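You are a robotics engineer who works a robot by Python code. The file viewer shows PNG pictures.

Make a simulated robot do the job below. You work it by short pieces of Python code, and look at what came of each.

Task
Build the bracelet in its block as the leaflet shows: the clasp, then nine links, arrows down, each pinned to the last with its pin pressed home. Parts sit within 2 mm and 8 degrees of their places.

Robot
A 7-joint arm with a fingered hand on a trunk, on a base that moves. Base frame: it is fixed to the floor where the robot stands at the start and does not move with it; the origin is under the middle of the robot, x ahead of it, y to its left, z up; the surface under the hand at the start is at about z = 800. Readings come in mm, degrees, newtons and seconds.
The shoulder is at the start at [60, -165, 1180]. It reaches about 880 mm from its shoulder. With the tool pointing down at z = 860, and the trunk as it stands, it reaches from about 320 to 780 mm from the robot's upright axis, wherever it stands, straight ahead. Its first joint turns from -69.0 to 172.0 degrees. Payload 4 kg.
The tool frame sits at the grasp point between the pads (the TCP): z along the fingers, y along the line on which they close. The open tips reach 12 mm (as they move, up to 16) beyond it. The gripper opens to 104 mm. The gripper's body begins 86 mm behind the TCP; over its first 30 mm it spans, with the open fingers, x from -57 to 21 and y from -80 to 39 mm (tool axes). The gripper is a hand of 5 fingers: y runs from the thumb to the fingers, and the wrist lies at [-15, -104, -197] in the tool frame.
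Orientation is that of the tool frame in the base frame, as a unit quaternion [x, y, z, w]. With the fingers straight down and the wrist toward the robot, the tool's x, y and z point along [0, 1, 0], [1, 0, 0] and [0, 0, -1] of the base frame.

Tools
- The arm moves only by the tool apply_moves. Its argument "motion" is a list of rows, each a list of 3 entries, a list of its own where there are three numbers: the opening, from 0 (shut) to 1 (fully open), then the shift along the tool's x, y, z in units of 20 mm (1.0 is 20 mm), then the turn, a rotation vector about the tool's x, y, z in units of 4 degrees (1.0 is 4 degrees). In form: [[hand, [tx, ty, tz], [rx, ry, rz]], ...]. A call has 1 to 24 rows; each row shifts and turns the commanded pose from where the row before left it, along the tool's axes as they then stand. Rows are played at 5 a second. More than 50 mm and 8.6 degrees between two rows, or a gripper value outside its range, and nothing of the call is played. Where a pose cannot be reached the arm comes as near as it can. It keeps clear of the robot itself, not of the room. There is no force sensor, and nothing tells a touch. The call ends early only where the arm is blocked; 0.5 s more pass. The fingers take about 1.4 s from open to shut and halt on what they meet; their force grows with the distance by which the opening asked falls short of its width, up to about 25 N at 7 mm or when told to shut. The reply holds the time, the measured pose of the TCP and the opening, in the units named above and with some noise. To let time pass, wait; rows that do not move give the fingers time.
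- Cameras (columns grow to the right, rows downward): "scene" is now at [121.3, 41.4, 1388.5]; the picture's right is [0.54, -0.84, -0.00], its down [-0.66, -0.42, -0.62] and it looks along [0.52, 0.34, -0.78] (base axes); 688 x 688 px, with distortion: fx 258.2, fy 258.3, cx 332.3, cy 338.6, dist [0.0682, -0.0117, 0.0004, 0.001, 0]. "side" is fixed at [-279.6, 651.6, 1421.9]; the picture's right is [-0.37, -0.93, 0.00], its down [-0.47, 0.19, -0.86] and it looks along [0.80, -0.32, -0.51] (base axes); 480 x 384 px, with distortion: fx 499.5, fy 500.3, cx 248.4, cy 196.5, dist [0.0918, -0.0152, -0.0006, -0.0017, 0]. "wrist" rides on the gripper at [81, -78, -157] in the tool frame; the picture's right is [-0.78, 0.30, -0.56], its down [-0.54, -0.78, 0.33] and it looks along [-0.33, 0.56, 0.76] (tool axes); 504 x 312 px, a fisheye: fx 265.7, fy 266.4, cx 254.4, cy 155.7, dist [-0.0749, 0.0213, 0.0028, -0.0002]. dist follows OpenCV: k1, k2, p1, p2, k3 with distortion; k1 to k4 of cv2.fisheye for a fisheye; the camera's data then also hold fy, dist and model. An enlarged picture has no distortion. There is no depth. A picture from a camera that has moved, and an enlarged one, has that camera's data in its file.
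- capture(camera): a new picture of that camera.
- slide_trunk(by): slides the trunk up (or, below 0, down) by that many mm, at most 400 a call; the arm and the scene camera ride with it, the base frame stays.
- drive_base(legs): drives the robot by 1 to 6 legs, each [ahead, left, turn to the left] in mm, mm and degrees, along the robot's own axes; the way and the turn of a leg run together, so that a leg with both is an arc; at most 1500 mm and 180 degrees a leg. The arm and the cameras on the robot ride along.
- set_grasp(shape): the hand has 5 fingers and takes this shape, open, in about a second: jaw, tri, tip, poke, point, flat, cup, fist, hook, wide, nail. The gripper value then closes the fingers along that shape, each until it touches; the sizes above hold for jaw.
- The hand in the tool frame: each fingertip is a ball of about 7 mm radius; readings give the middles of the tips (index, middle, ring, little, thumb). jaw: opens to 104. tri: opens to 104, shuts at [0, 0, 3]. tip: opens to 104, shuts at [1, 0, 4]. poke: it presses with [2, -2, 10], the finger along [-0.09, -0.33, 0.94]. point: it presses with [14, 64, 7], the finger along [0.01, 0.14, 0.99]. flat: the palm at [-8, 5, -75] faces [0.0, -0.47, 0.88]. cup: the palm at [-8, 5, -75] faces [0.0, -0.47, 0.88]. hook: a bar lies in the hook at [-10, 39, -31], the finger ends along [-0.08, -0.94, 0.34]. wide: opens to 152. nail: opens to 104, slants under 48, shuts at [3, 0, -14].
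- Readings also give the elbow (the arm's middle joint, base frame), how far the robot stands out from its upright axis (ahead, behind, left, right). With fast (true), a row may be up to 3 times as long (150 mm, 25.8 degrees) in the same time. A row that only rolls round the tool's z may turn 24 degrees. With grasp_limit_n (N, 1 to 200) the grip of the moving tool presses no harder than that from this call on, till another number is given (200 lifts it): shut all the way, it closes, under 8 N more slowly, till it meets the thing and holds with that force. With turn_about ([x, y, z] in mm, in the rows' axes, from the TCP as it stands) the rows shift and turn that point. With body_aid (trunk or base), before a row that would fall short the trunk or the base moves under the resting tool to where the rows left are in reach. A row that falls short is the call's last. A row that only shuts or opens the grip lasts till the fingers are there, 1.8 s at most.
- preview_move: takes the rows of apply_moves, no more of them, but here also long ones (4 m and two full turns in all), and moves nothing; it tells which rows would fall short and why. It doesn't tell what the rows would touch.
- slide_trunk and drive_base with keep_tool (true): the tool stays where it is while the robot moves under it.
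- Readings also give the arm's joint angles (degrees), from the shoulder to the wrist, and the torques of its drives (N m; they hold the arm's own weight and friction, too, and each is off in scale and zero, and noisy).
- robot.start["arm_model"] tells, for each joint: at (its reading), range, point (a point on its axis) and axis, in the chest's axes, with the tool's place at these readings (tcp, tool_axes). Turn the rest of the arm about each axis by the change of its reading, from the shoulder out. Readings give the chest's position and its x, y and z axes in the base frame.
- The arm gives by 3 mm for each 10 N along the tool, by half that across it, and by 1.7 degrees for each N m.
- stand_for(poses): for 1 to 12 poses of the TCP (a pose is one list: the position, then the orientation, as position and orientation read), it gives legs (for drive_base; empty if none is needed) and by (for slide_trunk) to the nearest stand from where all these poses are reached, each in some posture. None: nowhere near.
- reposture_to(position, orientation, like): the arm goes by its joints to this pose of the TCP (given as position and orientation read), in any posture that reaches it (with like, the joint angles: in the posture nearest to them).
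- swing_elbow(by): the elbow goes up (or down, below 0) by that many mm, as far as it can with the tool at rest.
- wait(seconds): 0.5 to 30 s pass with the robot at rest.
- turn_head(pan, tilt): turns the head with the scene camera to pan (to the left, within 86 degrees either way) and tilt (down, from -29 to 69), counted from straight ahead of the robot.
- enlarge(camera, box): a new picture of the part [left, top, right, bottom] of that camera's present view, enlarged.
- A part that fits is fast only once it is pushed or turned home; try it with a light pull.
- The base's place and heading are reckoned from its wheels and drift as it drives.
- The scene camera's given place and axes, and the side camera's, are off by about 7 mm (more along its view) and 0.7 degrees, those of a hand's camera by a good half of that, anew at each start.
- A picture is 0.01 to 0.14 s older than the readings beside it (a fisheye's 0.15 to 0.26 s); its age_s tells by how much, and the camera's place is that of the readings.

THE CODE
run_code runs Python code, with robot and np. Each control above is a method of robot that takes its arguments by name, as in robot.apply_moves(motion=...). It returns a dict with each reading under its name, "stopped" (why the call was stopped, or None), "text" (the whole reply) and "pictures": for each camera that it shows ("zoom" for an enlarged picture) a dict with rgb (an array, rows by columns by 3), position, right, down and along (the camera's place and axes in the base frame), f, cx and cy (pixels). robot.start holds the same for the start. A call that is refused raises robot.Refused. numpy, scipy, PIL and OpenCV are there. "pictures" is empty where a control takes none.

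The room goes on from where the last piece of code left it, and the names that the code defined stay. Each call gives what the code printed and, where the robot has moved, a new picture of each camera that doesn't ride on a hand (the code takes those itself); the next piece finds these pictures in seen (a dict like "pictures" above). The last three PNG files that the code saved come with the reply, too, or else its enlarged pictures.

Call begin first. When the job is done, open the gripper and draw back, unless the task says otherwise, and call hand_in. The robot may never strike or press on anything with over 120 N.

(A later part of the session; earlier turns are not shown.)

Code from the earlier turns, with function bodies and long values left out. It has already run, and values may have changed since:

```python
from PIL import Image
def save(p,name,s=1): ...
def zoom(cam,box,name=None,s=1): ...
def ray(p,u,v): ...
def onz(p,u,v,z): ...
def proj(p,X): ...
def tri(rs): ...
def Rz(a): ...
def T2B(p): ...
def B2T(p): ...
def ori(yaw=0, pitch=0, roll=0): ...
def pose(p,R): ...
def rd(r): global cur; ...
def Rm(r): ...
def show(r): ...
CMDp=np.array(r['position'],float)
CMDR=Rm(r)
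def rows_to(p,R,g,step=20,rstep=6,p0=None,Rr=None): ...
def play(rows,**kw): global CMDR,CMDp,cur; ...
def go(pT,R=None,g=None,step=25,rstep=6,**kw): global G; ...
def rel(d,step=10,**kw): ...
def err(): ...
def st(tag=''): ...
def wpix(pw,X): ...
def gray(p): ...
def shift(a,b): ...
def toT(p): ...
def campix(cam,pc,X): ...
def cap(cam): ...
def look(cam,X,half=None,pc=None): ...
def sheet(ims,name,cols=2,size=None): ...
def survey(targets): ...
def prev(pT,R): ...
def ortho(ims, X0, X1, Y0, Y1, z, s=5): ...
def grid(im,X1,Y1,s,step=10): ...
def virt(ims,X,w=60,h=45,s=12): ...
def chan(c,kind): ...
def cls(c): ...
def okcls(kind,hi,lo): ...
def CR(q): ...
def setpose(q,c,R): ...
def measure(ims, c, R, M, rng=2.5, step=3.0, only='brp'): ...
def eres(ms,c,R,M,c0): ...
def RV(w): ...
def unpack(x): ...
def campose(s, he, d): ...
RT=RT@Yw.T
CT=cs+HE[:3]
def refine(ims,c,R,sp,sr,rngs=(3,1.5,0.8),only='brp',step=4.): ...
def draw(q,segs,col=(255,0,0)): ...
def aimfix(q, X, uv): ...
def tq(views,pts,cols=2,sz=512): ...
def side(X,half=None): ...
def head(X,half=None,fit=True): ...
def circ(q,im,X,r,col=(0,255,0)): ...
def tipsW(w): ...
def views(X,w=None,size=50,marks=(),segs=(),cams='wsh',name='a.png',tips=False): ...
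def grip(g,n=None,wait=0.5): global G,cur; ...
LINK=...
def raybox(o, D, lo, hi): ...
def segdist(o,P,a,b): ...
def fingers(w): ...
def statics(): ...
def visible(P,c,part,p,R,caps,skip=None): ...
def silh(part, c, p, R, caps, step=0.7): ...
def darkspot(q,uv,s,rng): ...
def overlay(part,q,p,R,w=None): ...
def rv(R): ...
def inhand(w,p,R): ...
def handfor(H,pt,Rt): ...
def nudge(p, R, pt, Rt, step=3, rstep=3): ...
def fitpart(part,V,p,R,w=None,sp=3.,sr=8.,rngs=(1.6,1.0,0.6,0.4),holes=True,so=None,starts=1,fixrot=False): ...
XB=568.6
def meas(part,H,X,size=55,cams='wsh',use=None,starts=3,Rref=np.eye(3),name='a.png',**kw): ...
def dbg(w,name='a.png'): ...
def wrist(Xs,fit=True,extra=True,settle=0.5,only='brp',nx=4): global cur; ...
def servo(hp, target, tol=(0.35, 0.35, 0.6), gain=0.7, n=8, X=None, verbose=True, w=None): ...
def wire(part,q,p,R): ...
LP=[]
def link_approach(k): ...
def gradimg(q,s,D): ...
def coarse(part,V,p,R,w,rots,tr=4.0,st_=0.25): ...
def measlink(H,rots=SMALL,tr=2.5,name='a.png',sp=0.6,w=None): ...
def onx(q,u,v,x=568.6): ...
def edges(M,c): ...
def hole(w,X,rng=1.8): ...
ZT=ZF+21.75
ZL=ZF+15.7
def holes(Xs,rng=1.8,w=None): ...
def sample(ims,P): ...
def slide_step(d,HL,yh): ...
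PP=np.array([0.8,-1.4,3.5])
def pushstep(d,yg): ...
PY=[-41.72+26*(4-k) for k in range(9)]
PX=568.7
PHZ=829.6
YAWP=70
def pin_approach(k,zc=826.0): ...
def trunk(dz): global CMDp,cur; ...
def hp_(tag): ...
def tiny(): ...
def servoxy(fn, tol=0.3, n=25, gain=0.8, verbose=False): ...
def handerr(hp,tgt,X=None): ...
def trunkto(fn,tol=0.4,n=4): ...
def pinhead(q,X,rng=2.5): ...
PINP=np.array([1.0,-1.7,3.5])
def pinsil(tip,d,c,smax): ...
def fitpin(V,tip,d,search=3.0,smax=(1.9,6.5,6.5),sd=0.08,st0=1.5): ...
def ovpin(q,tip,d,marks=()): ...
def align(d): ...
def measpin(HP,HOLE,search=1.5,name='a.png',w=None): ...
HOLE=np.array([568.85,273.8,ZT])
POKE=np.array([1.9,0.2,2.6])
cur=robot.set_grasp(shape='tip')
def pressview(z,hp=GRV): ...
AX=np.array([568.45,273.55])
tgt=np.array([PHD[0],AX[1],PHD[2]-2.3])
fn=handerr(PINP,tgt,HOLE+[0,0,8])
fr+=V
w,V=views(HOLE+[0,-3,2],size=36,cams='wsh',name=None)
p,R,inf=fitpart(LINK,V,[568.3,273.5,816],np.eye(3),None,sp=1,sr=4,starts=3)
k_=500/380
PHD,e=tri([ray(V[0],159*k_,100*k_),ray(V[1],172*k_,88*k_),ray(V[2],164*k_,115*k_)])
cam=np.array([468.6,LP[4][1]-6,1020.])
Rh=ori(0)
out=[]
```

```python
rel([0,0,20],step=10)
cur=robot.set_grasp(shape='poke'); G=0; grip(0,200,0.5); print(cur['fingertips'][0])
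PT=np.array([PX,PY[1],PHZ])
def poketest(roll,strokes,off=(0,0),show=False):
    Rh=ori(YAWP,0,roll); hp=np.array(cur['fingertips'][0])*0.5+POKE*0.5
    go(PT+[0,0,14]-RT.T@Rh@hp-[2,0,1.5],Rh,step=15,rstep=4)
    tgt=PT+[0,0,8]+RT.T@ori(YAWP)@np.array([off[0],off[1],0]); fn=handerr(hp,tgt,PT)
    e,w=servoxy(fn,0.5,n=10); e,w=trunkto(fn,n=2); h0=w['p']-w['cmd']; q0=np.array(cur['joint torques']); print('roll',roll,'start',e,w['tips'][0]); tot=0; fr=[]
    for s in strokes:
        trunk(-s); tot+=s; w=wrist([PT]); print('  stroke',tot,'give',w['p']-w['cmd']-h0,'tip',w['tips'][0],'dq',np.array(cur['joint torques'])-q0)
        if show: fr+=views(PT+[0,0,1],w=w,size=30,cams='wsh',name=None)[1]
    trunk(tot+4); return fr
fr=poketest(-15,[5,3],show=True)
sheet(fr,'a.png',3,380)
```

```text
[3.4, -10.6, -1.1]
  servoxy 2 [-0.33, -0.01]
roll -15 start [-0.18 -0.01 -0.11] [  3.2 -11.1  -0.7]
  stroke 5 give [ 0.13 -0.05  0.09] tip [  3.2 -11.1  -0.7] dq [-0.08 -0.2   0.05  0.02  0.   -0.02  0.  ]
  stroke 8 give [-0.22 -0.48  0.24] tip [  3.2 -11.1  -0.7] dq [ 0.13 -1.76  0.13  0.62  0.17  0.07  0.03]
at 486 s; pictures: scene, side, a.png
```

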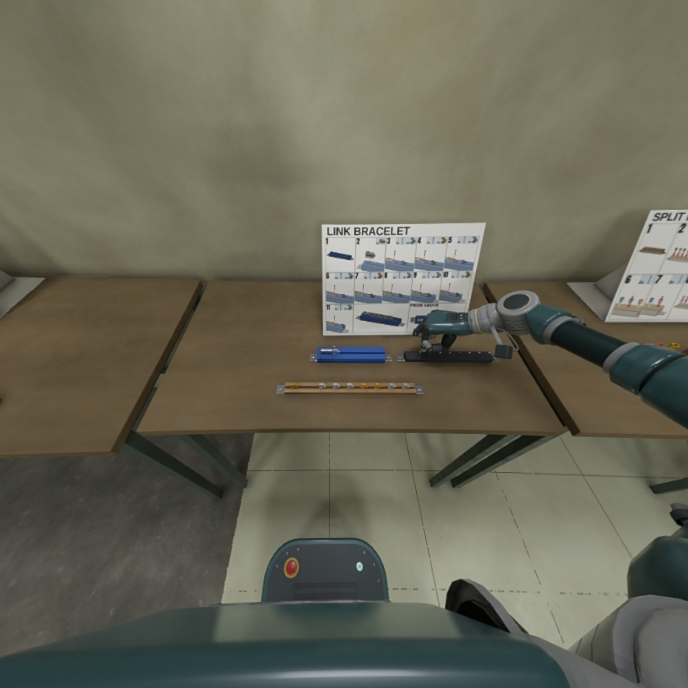

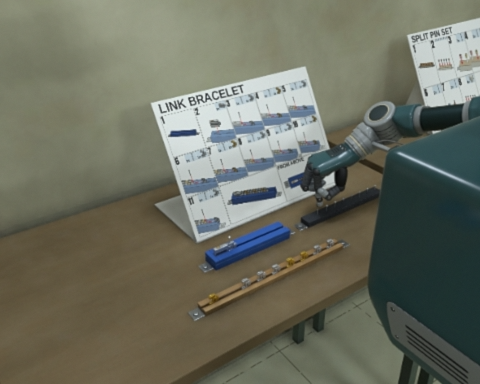

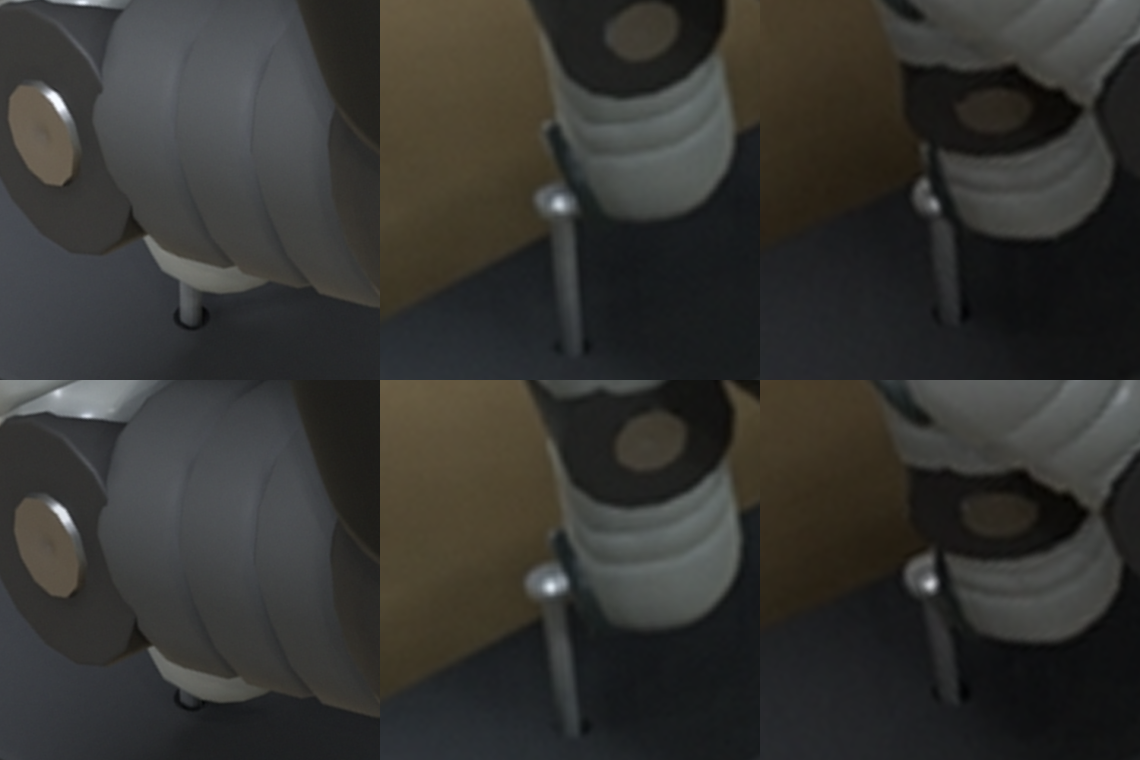

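```python
print(cur['fingertips'])
POKE=np.array([3.2,-11.3,-0.9])
trunk(8)
w,V=views(PT,size=24,cams='sh',name=None); hs=[pinhead(q,PT) for q in V]; H2=np.mean([onz(q,*h[0],PHZ) for q,h in zip(V,hs)],0); print(H2)
PT=(H2*0.7+np.array([PX,PY[1],PHZ])*0.3)
fr=poketest(-20,[5,3,3],show=True)
sheet(fr,'a.png',3,330)
```

```text
[[3.7, -8.5, -1.2], [-9.3, -3.5, -47.3], [-25.7, -6.9, -55.3], [-37.2, -8.1, -61.7], [16.4, 6.9, -37.8]]
[569.54  37.35 829.6 ]
  servoxy 3 [0.21, 0.02]
roll -20 start [-0.31  0.13 -0.05] [ 3.7 -8.5 -1.2]
  stroke 5 give [0.38 0.25 1.27] tip [ 4.6 -8.7 -0.8] dq [-0.97 -0.26 -1.14 -0.46 -0.44  0.03 -0.05]
  stroke 8 give [ 0.61  0.41 -0.47] tip [ 3.2 -4.2  0.9] dq [-0.33  0.75  0.13  0.19 -0.01  0.06 -0.01]
  stroke 11 give [-0.02  0.91  0.65] tip [ 3.4 -7.1 -0.4] dq [-0.79  1.64 -0.69 -1.18 -0.48 -0.17 -0.03]
at 497 s; pictures: scene, side, a.png
```

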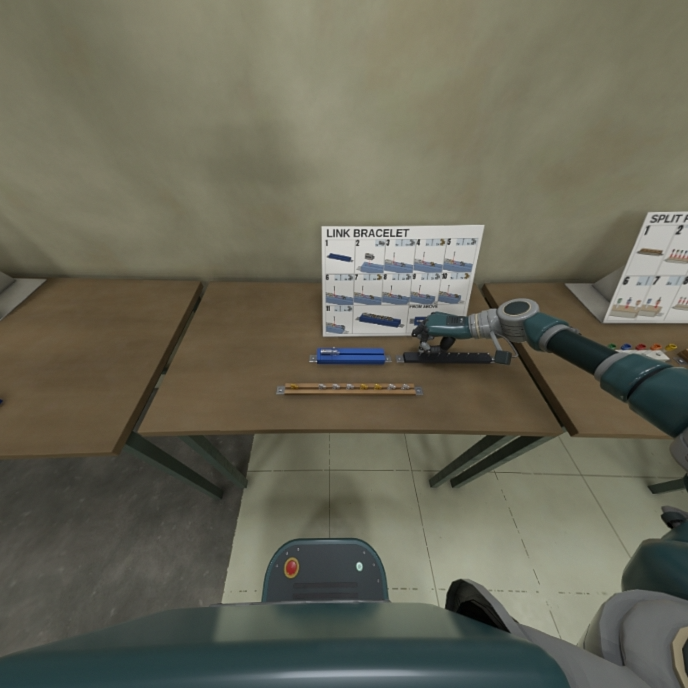

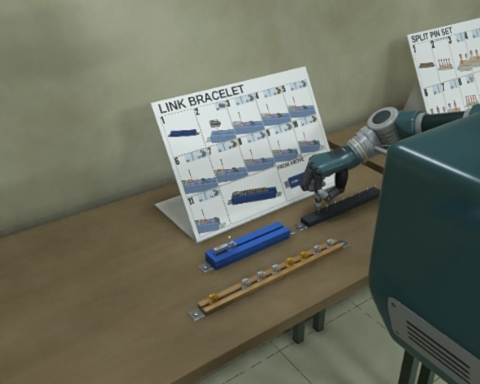

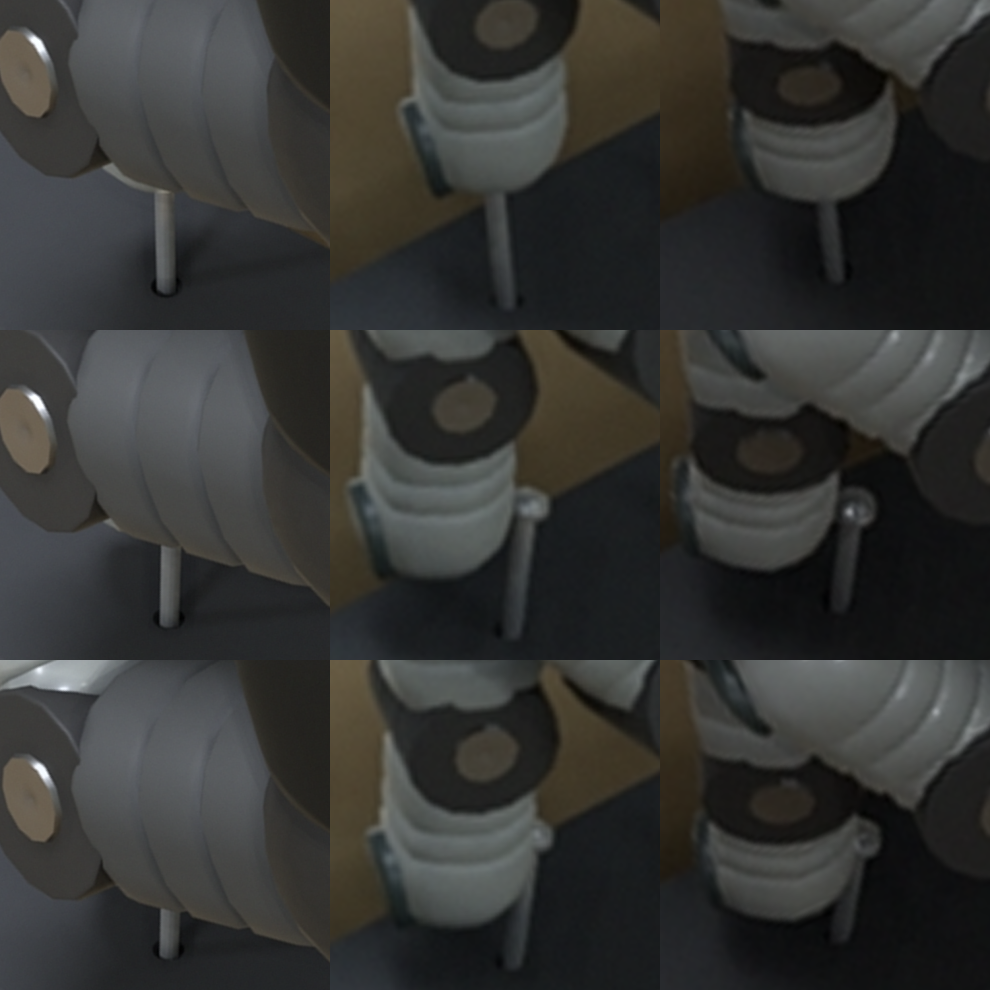

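```python
rel([0,0,50],step=15)
go([480,230,930],ori(56),step=20,rstep=5)
fr=[]
for shp,g in (('fist',None),('hook',1.0),('nail',0.0),('tri',0.0)):
    cur=robot.set_grasp(shape=shp); G=1.0
    if g is not None and g<1: grip(g,4,0.8)
    else: cur=robot.wait(seconds=1)
    print(shp,cur['fingertips'],cur['grip_width'])
    X=B2T(cur['position'])+[0,0,35]
    fr+=[virt([side(X)],X,130,130,3.6),virt([head(X,fit=False)],X,130,130,3.6)]
sheet(fr[:4],'a.png',2); sheet(fr[4:],'b.png',2)
```

```text
fist [[6.7, -4.7, -58.9], [-10.0, -7.5, -58.0], [-24.9, -9.3, -61.6], [-37.0, -8.3, -66.7], [20.3, 18.0, -20.1]] 95.8
hook [[8.3, 33.4, -17.5], [-10.1, 36.9, -10.5], [-27.7, 32.3, -15.8], [-47.6, 20.7, -31.6], [50.2, 47.5, -42.5]] 39.9
nail [[5.2, 2.8, -13.8], [-8.2, -3.6, -54.1], [-25.0, -6.9, -60.9], [-36.9, -8.0, -67.4], [2.0, -8.0, -14.9]] 0.2
tri [[7.9, 53.7, 4.0], [-9.7, 3.6, 4.4], [-25.1, -6.7, -58.0], [-35.9, -7.8, -64.6], [0.6, -3.7, 3.1]] 20.0
at 519 s; pictures: scene, side, a.png, b.png
```

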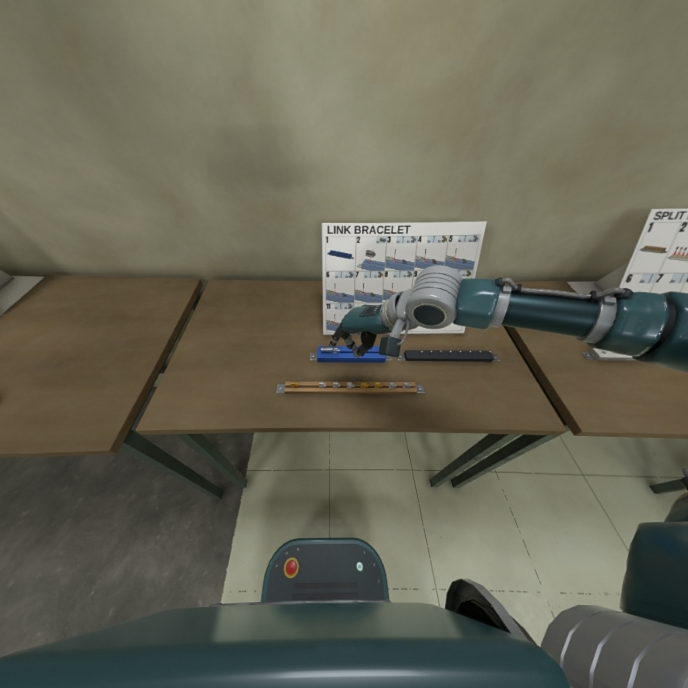

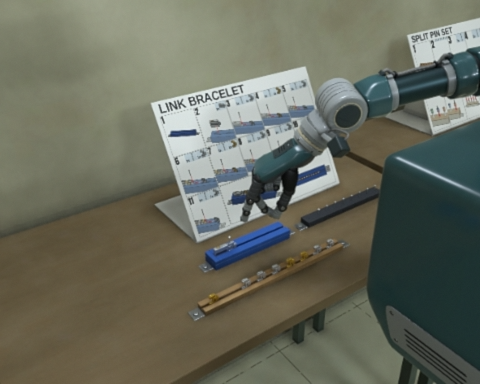

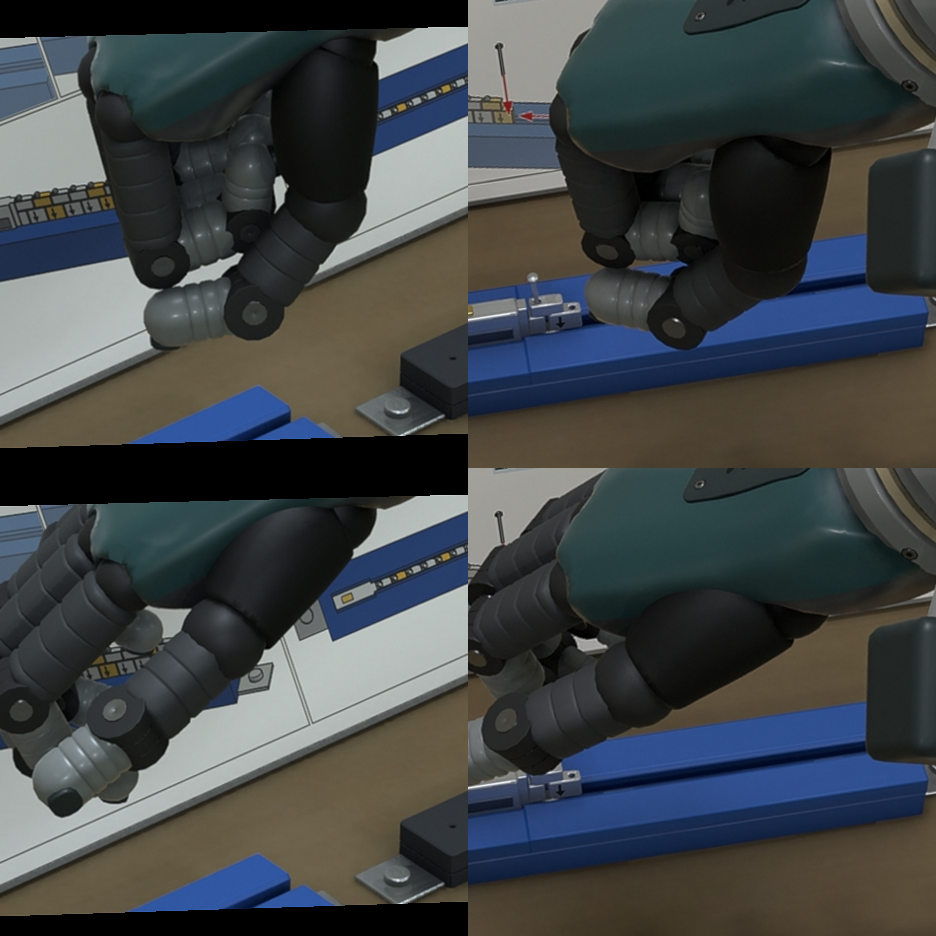

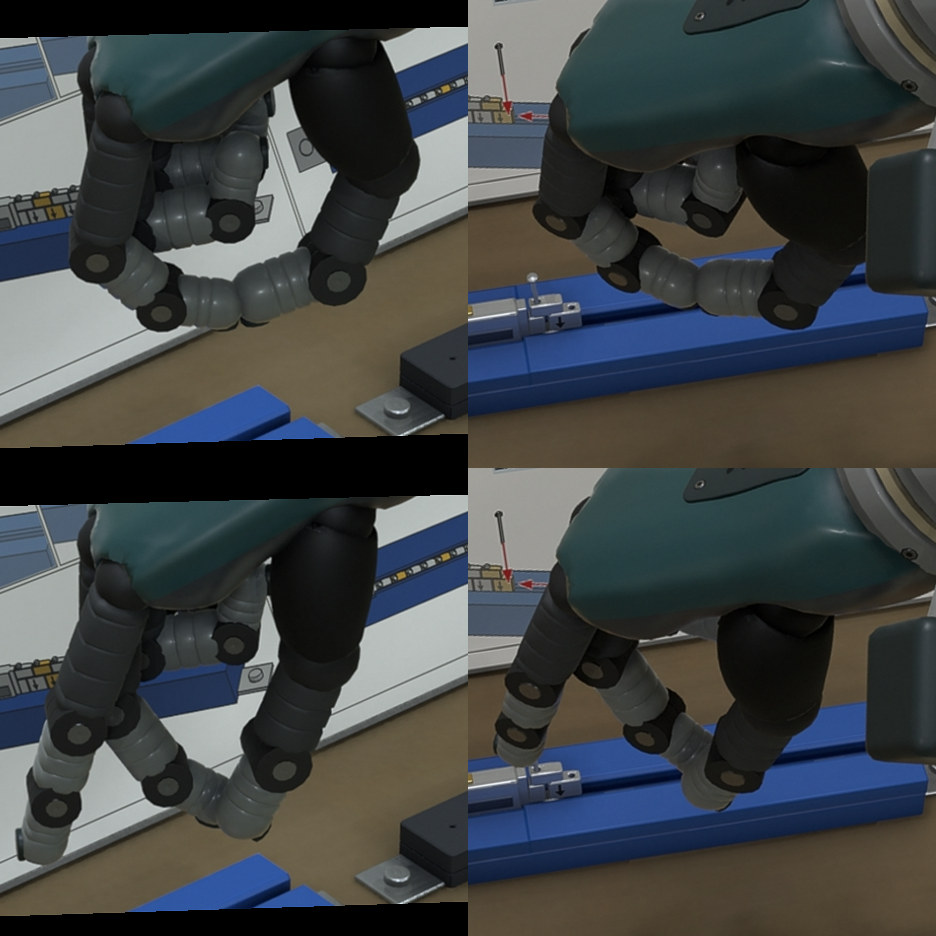

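```python
def shape(s,g=None,n=None):
    global cur,G
    cur=robot.set_grasp(shape=s); G=1.0
    if g is not None: grip(g,n,0.5)
shape('tip',0.1,5); print(cur['fingertips'])
def pushhome(yh,y0,over=1.0):
    # y0: present top-hole Y of the link ; yh: its home
    c=B2T(CMDp); grip(0,3,0.5)
    hp=np.array([XB,y0-26,832.2])-RT.T@ori(0)@PP
    go([hp[0]-1.5,hp[1],max(c[2],852)],ori(0),step=20); go(hp+[-1.5,0,3],step=6)
    fn=handerr(PP,[XB,y0-26,832.2],[XB,y0-8,832]); e,w=fn(); rel([e[0],0,e[2]],step=3)
    e,w=fn()
    if abs(e[0])>0.7 or abs(e[2])>0.7: rel([e[0],0,e[2]],step=3); e,w=fn()
    y=(w['p']+w['R']@PP)[1]; goal=yh-20.9+over
    for i in range(8):
        d=goal-y
        if d<0.35: break
        rel([0.5*e[0],d if d<3 else d-1.5,0.5*e[2]],step=1.2); e,w=fn(); y=(w['p']+w['R']@PP)[1]
    print('pushed to',w['p']+w['R']@PP,'mid hole',hole(w,np.array([XB,yh-12.15,ZL]),1.5),w['tips'][[0,4]].ravel())
    rel([0,-5,0],step=2); rel([0,0,14],step=6)
pushhome(273.9,272.4)
w,hs=holes([[XB,273.9-12.15,ZL]]); print(hs)
w,V=views(HOLE+[0,-3,2],w=w,size=36,cams='wsh',name=None); sheet(V,'a.png',3,380)
```

```text
[[1.6, 11.5, 4.3], [-8.6, -3.6, -46.3], [-24.7, -6.9, -54.8], [-35.5, -8.2, -60.8], [0.2, -12.7, 2.7]]
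pushed to [568.94 254.23 832.47] mid hole None [ 2.4  4.5  3.6 -0.2 -6.9  3.1]
[array([568.36, 262.13, 831.3 ])]
at 540 s; pictures: scene, side, a.png
```

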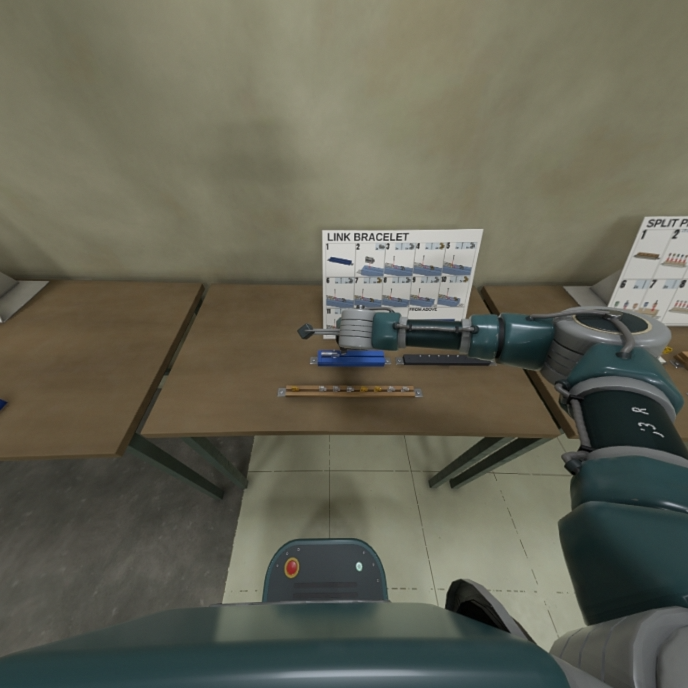

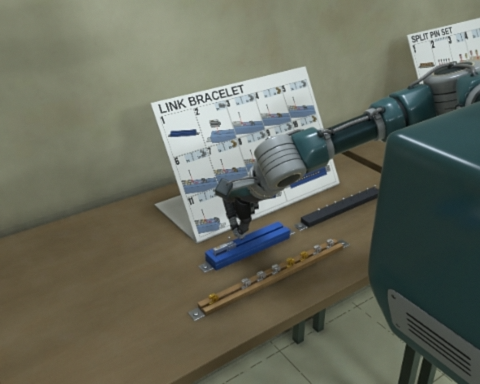

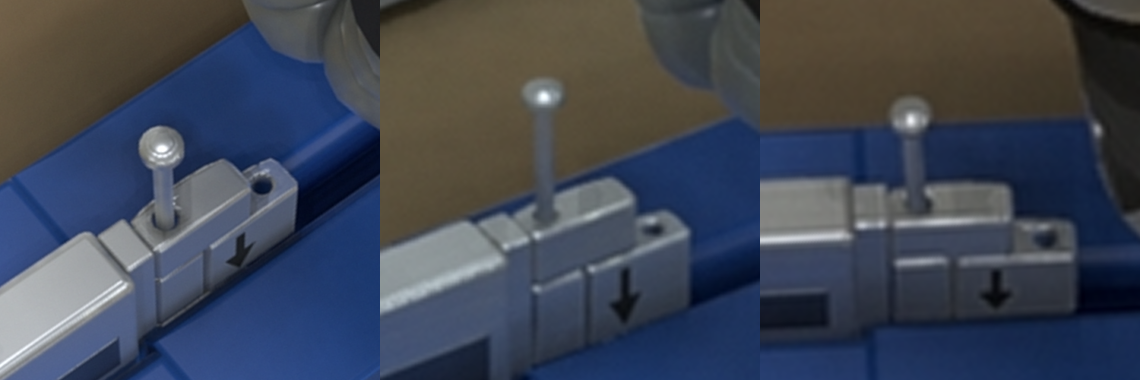

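```python
PHD,e=tri([ray(V[0],161*k_,148*k_),ray(V[1],163*k_,94*k_),ray(V[2],150*k_,116*k_)]); print(PHD,e)
rel([0,0,18],step=8); grip(0.1)
Rh=ori(0,0,-7); tgt=np.array([568.4,(PHD[1]+273.9)/2,PHD[2]-5.5])
go(tgt+[-1,0,16]-RT.T@Rh@PINP,Rh,step=8,rstep=3)
fn=handerr(PINP,tgt,HOLE+[0,0,8]); e,w=fn(); rel([e[0],e[1],0]); e,w=fn(); rel([e[0]*.7,e[1]*.7,e[2]+2.5],step=4)
e,w=servoxy(fn,0.35); e,w=trunkto(fn,n=2); print(e)
fr=[]
def pv(z,hp=PINP,cams='ws'):
    w,V=views([XB,HOLE[1],z],size=34,cams=cams,name=None); pk=w['p']+w['R']@hp
    print('pk',pk,'h-c',w['p']-w['cmd'],'tips',w['tips'][[0,4]].ravel(),'tq',cur['joint torques'][:4]); return w,V,pk
w,V,pk=pv(843); fr+=V
grip(0,5,0.5)
w,V,pk=pv(843); fr+=V
sheet(fr,'a.png',2,400)
```

```text
[567.77 274.66 852.58] [0.21428058260615995, 0.15034263681475976, 0.06898376161344708]
  servoxy 2 [-0.04, -0.22]
[ 0.16 -0.5   0.04]
pk [568.21 274.8  847.05] h-c [2.62 0.57 4.21] tips [  0.9  12.3   3.6  -0.3 -13.2   3.1] tq [14.48, 1.44, 7.16, 1.68]
pk [568.23 274.76 847.02] h-c [2.64 0.53 4.17] tips [ 1.8  4.2  4.  -0.5 -7.2  1.2] tq [14.53, 1.28, 7.26, 1.69]
at 552 s; pictures: scene, side, a.png
```

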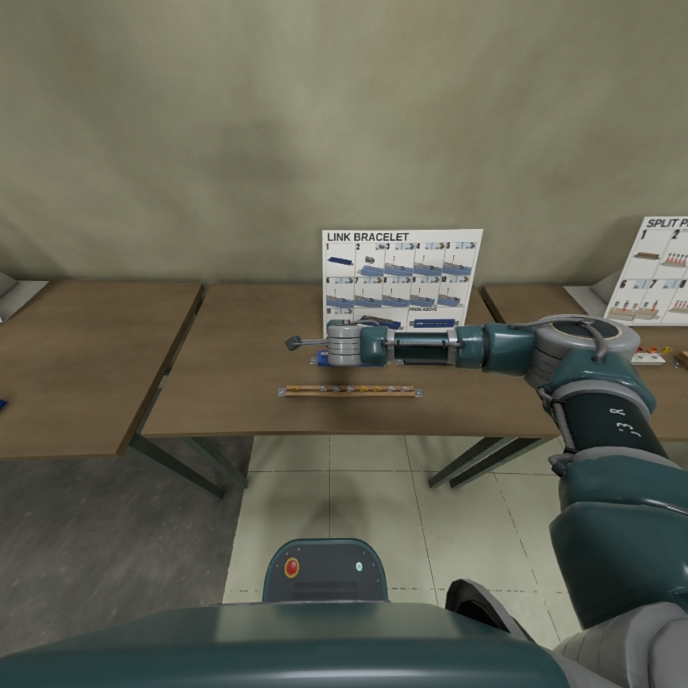

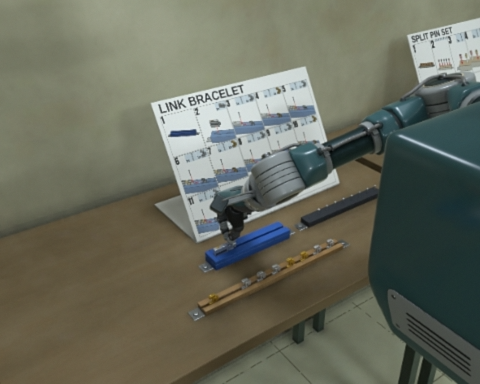

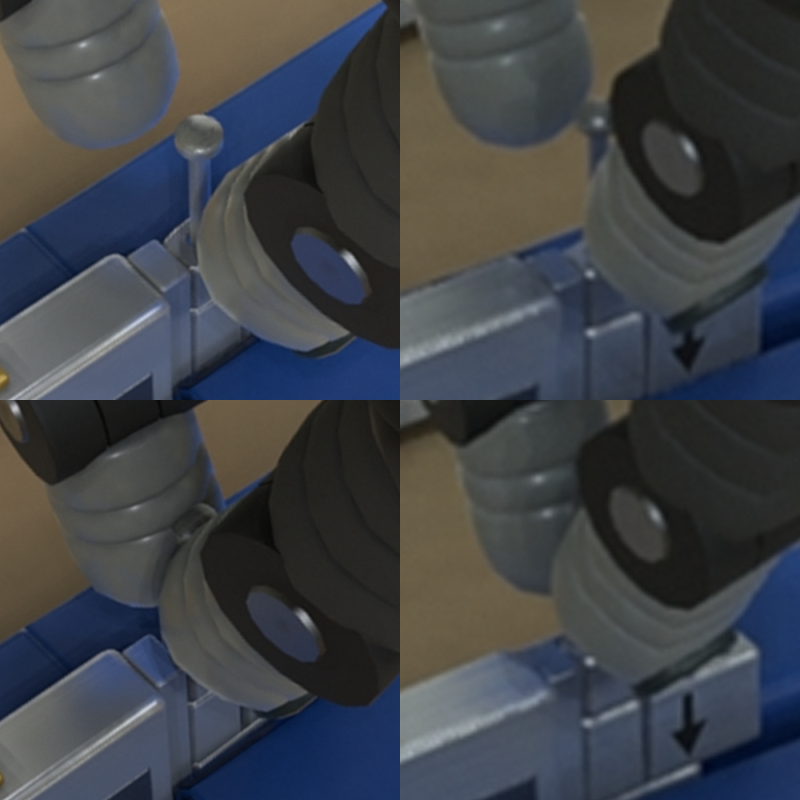

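```python
fn=handerr(PINP,[567.6,273.9,847],HOLE+[0,0,5]); e,w=servoxy(fn,0.4,n=8,verbose=True)
w,V,pk=pv(836); sheet(V,'a.png',2)
```

```text
servoxy 9 [[-0.65, -0.85], [-0.56, -0.04], [-0.59, 0.02], [-0.58, 0.01], [-0.58, -0.01], [0.43, -0.11], [0.51, -0.11], [-0.44, -0.28], [0.58, 0.52]]
pk [566.98 273.36 847.6 ] h-c [ 2.73 -0.12  4.76] tips [ 1.8  4.2  4.  -0.5 -7.2  1.2] tq [14.57, 1.36, 7.16, 1.72]
at 560 s; pictures: scene, side, a.png
```

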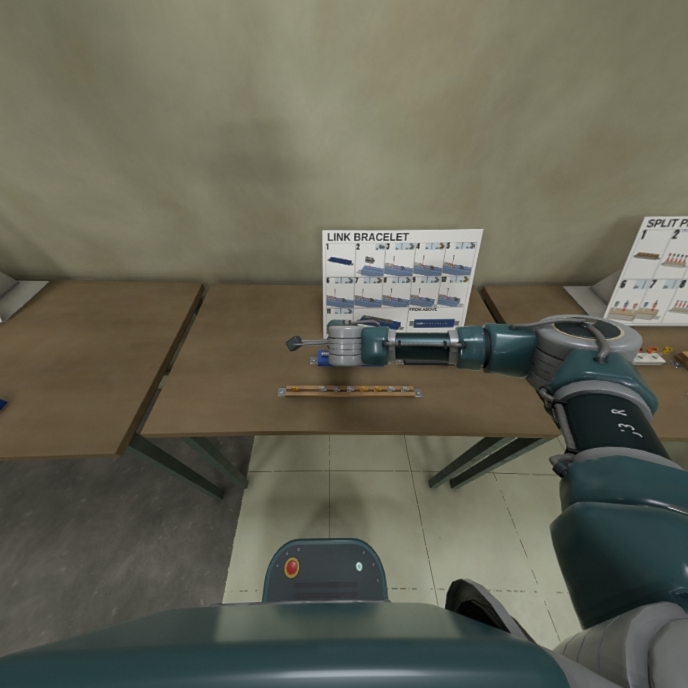

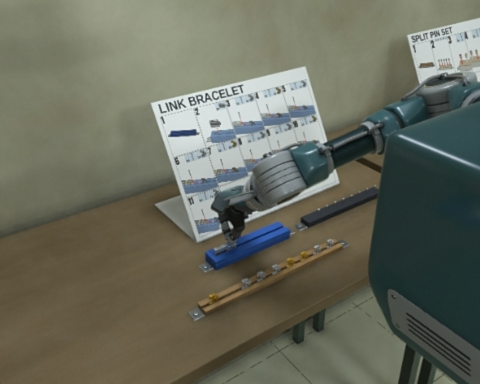

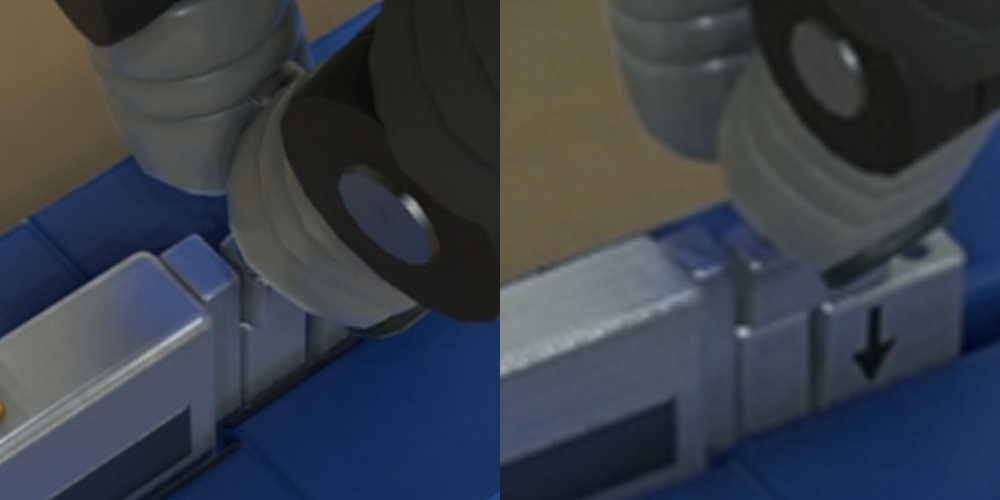

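```python
rel([0.5,0.8,0]); trunk(14)
w=wrist([HOLE]); c=w['p']+w['R']@PINP
Rh=ori(YAWP,0,-7); cp=B2T(CMDp)+RT.T@CMDR@PINP; go(cp-RT.T@Rh@PINP+[0,0,2],Rh,step=3,rstep=4); trunk(-0.01) if False else None
w=wrist([HOLE+[0,0,6]]); t0_=w['p']+w['R']@np.array([1.0,-3.0,18.8])
w,V=views(t0_+[0,0,1],w=w,size=24,cams='wsh',name=None)
tip,d,sc=fitpin(V,t0_,[0,0,1]); print(tip,np.degrees(d),sc); HP=(w['R'].T@(tip-w['p']),w['R'].T@d); print(HP,w['tips'][[0,4]])
_,V2=views(HOLE+[0,-3,-3],w=w,size=30,cams='wsh',name=None)
print([hole(w,np.array(X),1.5) for X in ([XB,273.3,ZT],[XB,261.2,ZL])],cur['trunk travel left (down, up)'])
sheet([ovpin(q,tip,d) for q in V]+V2,'a.png',3,380)
```

```text
[567.37 274.56 849.15] [-5.6  -1.18 57.01] [10.1, 19.8, 30.1]
(array([ 0.78, -3.25, 17.94]), array([ 0.09,  0.07, -0.99])) [[ 1.8  4.2  4. ]
 [-0.1 -9.3  2.9]]
[array([568.66, 273.19, 837.35]), array([568.69, 261.17, 831.3 ])] [-705.0, 205.0]
at 566 s; pictures: scene, side, a.png
```

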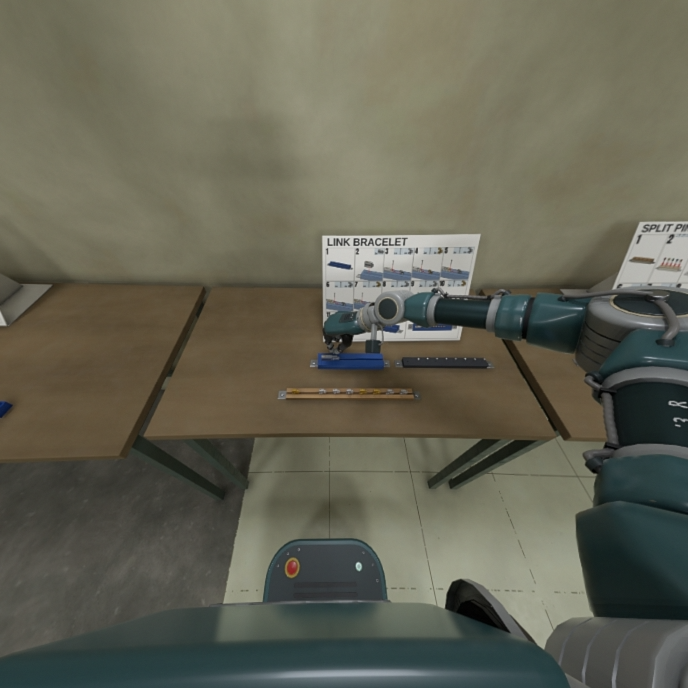

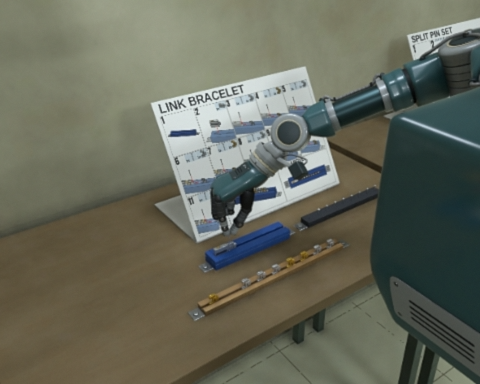

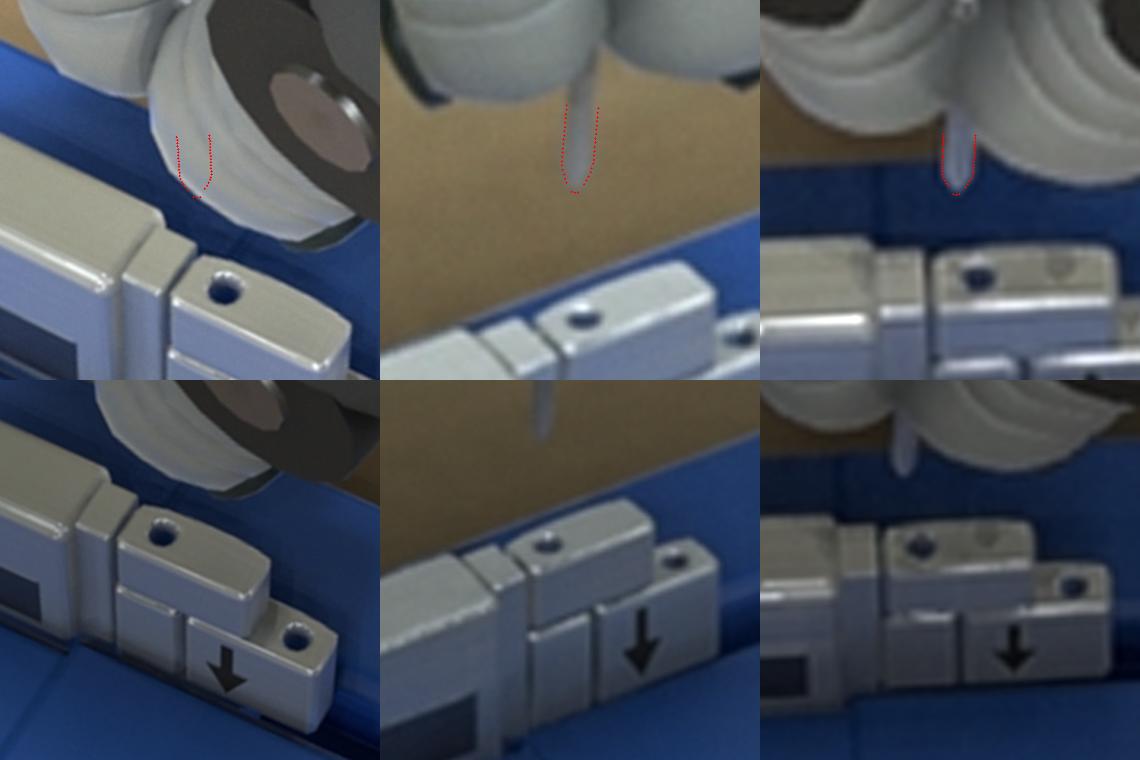

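```python
tip,d,sc=fitpin(V[1:],tip,d,search=0.8,smax=(6,5)); print(tip,np.degrees(d),sc); HP=(w['R'].T@(tip-w['p']),w['R'].T@d); print(HP)
rel([0,0,20],step=8)
Rh=ori(-45); cam=np.array([568.66,273.2,1040.]); print(prev(cam-RT.T@Rh@CT,Rh)[:100])
go(cam-RT.T@Rh@CT,Rh,step=15,rstep=6)
X=np.array([568.66,273.2,835])
w,c=servo(CT,[X[0],X[1],1036],tol=(0.7,0.7,5),n=6,X=X,verbose=False); print(c,w['inf']['n'])
im=ortho(w['ims'],563,574,257,283,835,38); im=(255*(im/255.)**0.6).astype(np.uint8); Image.fromarray(grid(im,574,283,38,1)).save('a.png')
```

```text
[567.44 274.51 849.21] [-7.22 -0.08 56.84] [18.4, 25.1]
(array([ 0.7 , -3.26, 17.88]), array([ 0.12,  0.08, -0.99]))
every row is in reach
fingertips at the last pose, as now bent (base frame): [[517.0, 297.0, 884.0],
[ 568.5   273.32 1036.05] 182
at 575 s; pictures: scene, side, a.png
```

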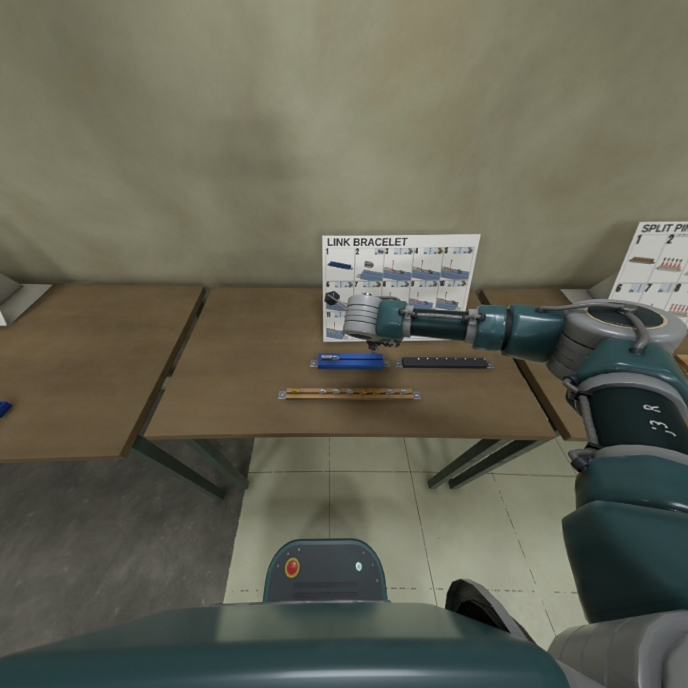

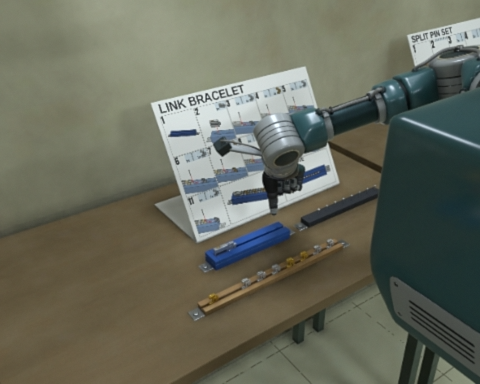

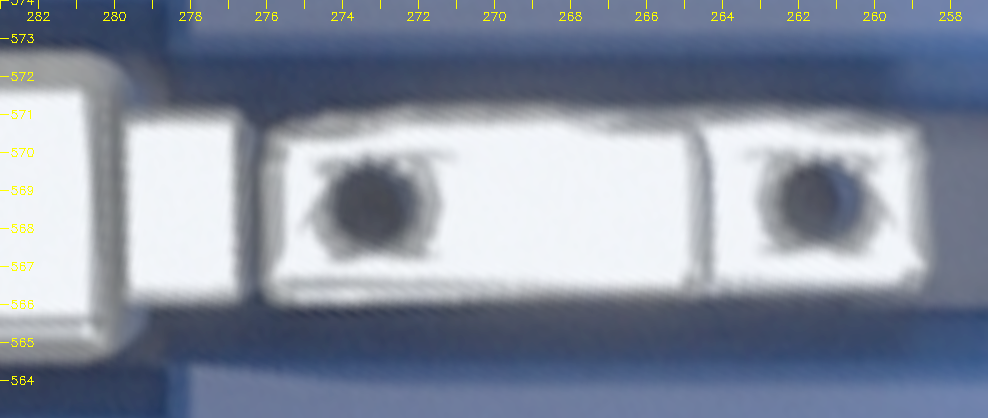

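```python
HOLE=np.array([568.62,273.2,ZT])
Rh0=RT.T@ori(YAWP,0,-7); Rh=align(Rh0@np.array([0.105,0.075,-0.99]))@Rh0
rel([-20,30,0],step=15)
go(HOLE+[-2,0,22]-Rh@HP[0],RT@Rh,step=12,rstep=6); go(HOLE+[-2,0,4]-Rh@HP[0],step=5)
def measpin(HP,HOLE,search=1.0,name='a.png',w=None,use=(0,1,2)):
    w=wrist([HOLE+[0,0,3]]) if w is None else w; t0_=w['p']+w['R']@HP[0]; d0=w['R']@HP[1]
    w,V=views((t0_+HOLE)/2+[0,0,1],w=w,size=24,cams='wsh',name=None)
    tip,d,sc=fitpin([V[i] for i in use],t0_,d0,search=search,st0=0.5,sd=0.05,smax=[(1.9,6.5,5.5)[i] for i in use])
    m=darkspot(V[0],proj(V[0],HOLE),500/24,1.0); h=None if m is None else onz(V[0],*m,HOLE[2])
    print('pred',t0_,'fit',tip,np.degrees(d[:2]),sc,'hole',h,'cam',w['inf']['n'],round(w['inf']['med'],2))
    if name: sheet([ovpin(q,tip,d,[(HOLE,0.3)]) for q in V],name,3,380)
    return w,V,tip,d,h
w,V,tip,d,h=measpin(HP,HOLE,use=(1,2)); print(w['tips'][[0,4]].ravel())
```

```text
pred [568.51 273.29 844.96] fit [568.4  273.72 844.78] [-0.91  0.24] [24.8, 28.3] hole [568.66 273.2  837.35] cam 213 0.25
[ 1.8  4.2  4.   1.1 -8.1  2.5]
at 582 s; pictures: scene, side, a.png
```

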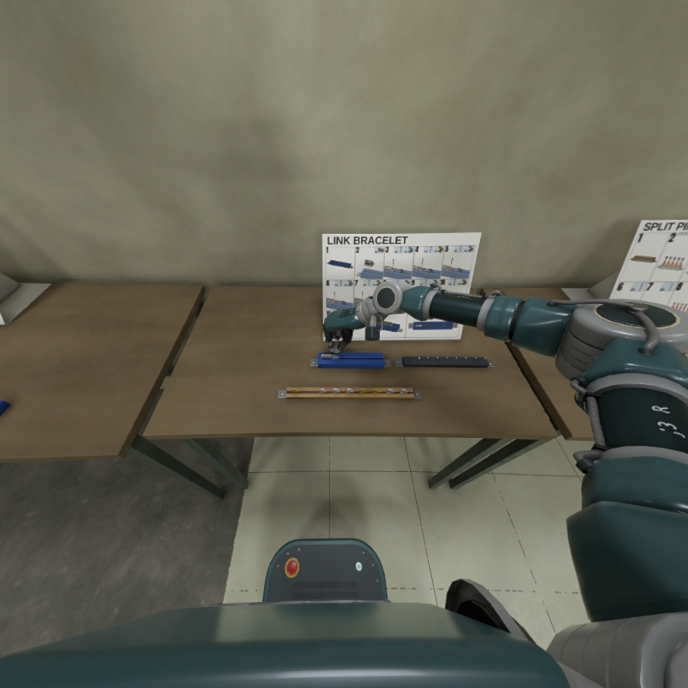

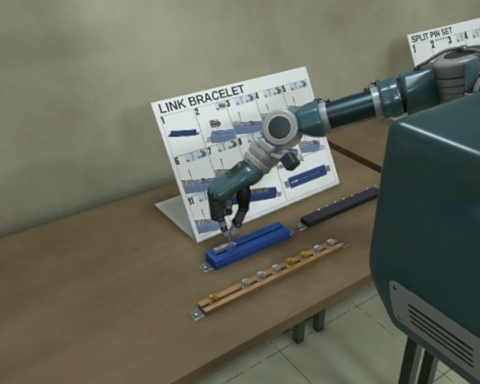

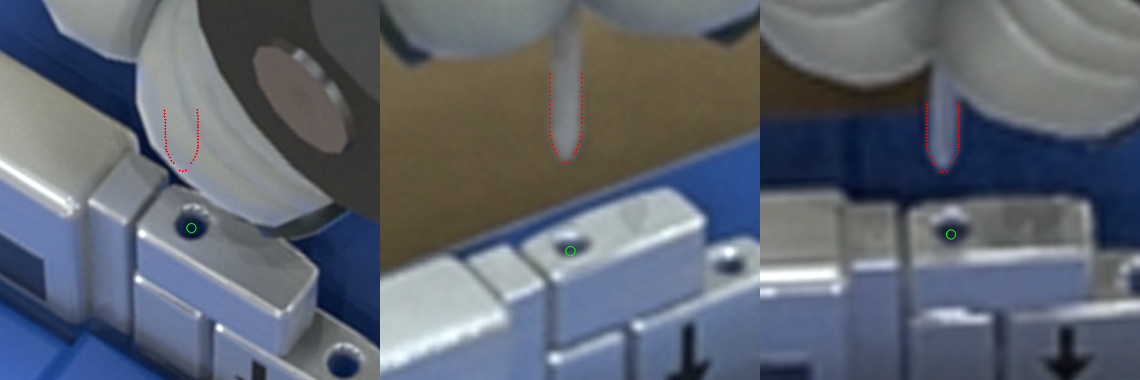

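```python
HP=(w['R'].T@(tip-w['p']),w['R'].T@d)
fn=handerr(HP[0],HOLE+[0,0,1.5],HOLE+[0,0,3])
e,w=servoxy(fn,0.3); trunk(e[2])
w,V,tip,d,h=measpin(HP,HOLE,search=0.6,use=(1,2),name=None)
ok=np.hypot(*(tip-HOLE)[:2])<0.55; print(ok); fr=[ovpin(q,tip,d,[(HOLE,0.3)]) for q in V]
if ok:
    trunk(-5); w,V,pk=pv(842,HP[0],'wsh')
    trunk(-3.5); w,V,pk=pv(842,HP[0],'wsh'); fr+=V
    trunk(-2.5); w,V,pk=pv(842,HP[0],'wsh'); fr+=V
sheet(fr,'a.png',3,380)
```

```text
servoxy 17 [-0.16, 0.29]
pred [568.87 272.95 839.44] fit [569.1  272.17 839.75] [-0.3 -0.5] [23.8, 25.3] hole [568.62 273.22 837.35] cam 211 0.25
False
at 598 s; pictures: scene, side, a.png
```

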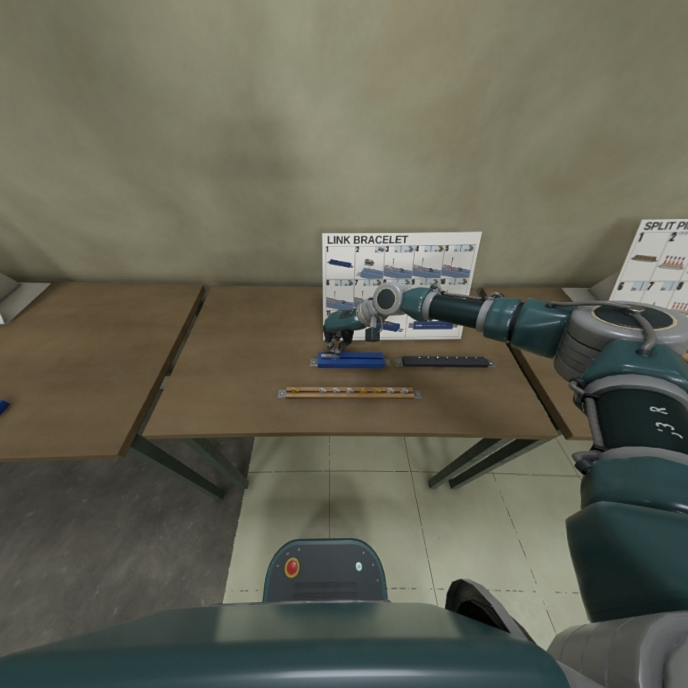

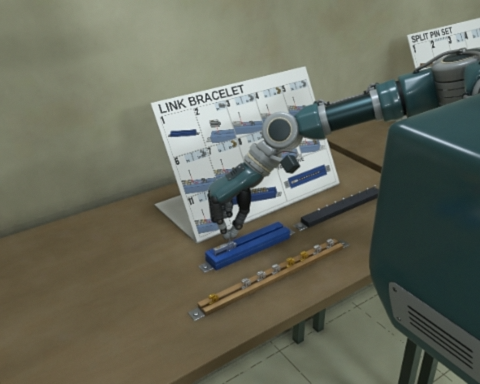

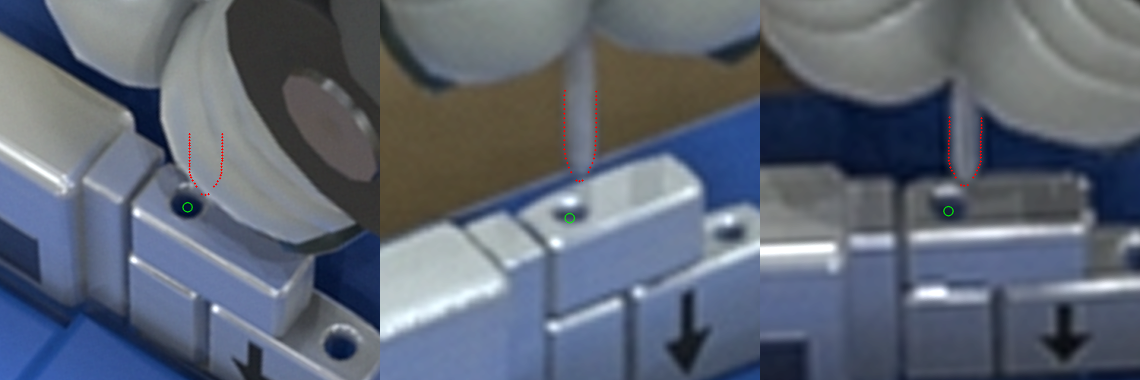

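```python
import io,contextlib
def quiet(f,*a,**k):
    with contextlib.redirect_stdout(io.StringIO()): return f(*a,**k)
def tiperr(HOLE,dz=1.8,use=(1,2)):
    def fn():
        global HP
        w,V,tip,d,h=quiet(measpin,HP,HOLE,search=0.9,use=use,name=None)
        HP=(w['R'].T@(tip-w['p']),0.5*HP[1]+0.5*w['R'].T@d); return HOLE+[0,0,dz]-tip,(w,V,tip,d,h)
    return fn
HP=(w['R'].T@(tip-w['p']),w['R'].T@d)
e,(w,V,tip,d,h)=servoxy(tiperr(HOLE),0.35,n=15,verbose=True); print(tip,HP,w['tips'][[0,4]].ravel())
fr=[ovpin(q,tip,d,[(HOLE,0.3)]) for q in V]
if np.hypot(*e[:2])<0.55:
    trunk(835-tip[2]); w,V,pk=pv(842,HP[0],'wsh')
    trunk(-4.5); w,V,pk=pv(842,HP[0],'wsh'); fr+=V
    trunk(-2.5); w,V,pk=pv(842,HP[0],'wsh'); fr+=V
sheet(fr,'a.png',3,380)
```

```text
servoxy 16 [[-0.44, 1.15], [0.62, 0.01], [0.88, -0.6], [-0.21, -0.67], [-0.66, 0.26], [-0.16, -0.74], [-0.17, -0.71], [0.44, 0.43], [-0.19, -0.43], [-0.33, 0.59], [0.84, 0.36], [0.88, 0.33], [0.84, 0.34], [0.34, -0.89], [1.33, 0.11], [-0.87, 0.11]]
[569.49 273.09 839.27] (array([ 0.89, -2.95, 17.47]), array([ 0.05,  0.08, -1.  ])) [ 1.4  4.5  4.   0.2 -8.4  1.7]
at 613 s; pictures: scene, side, a.png
```

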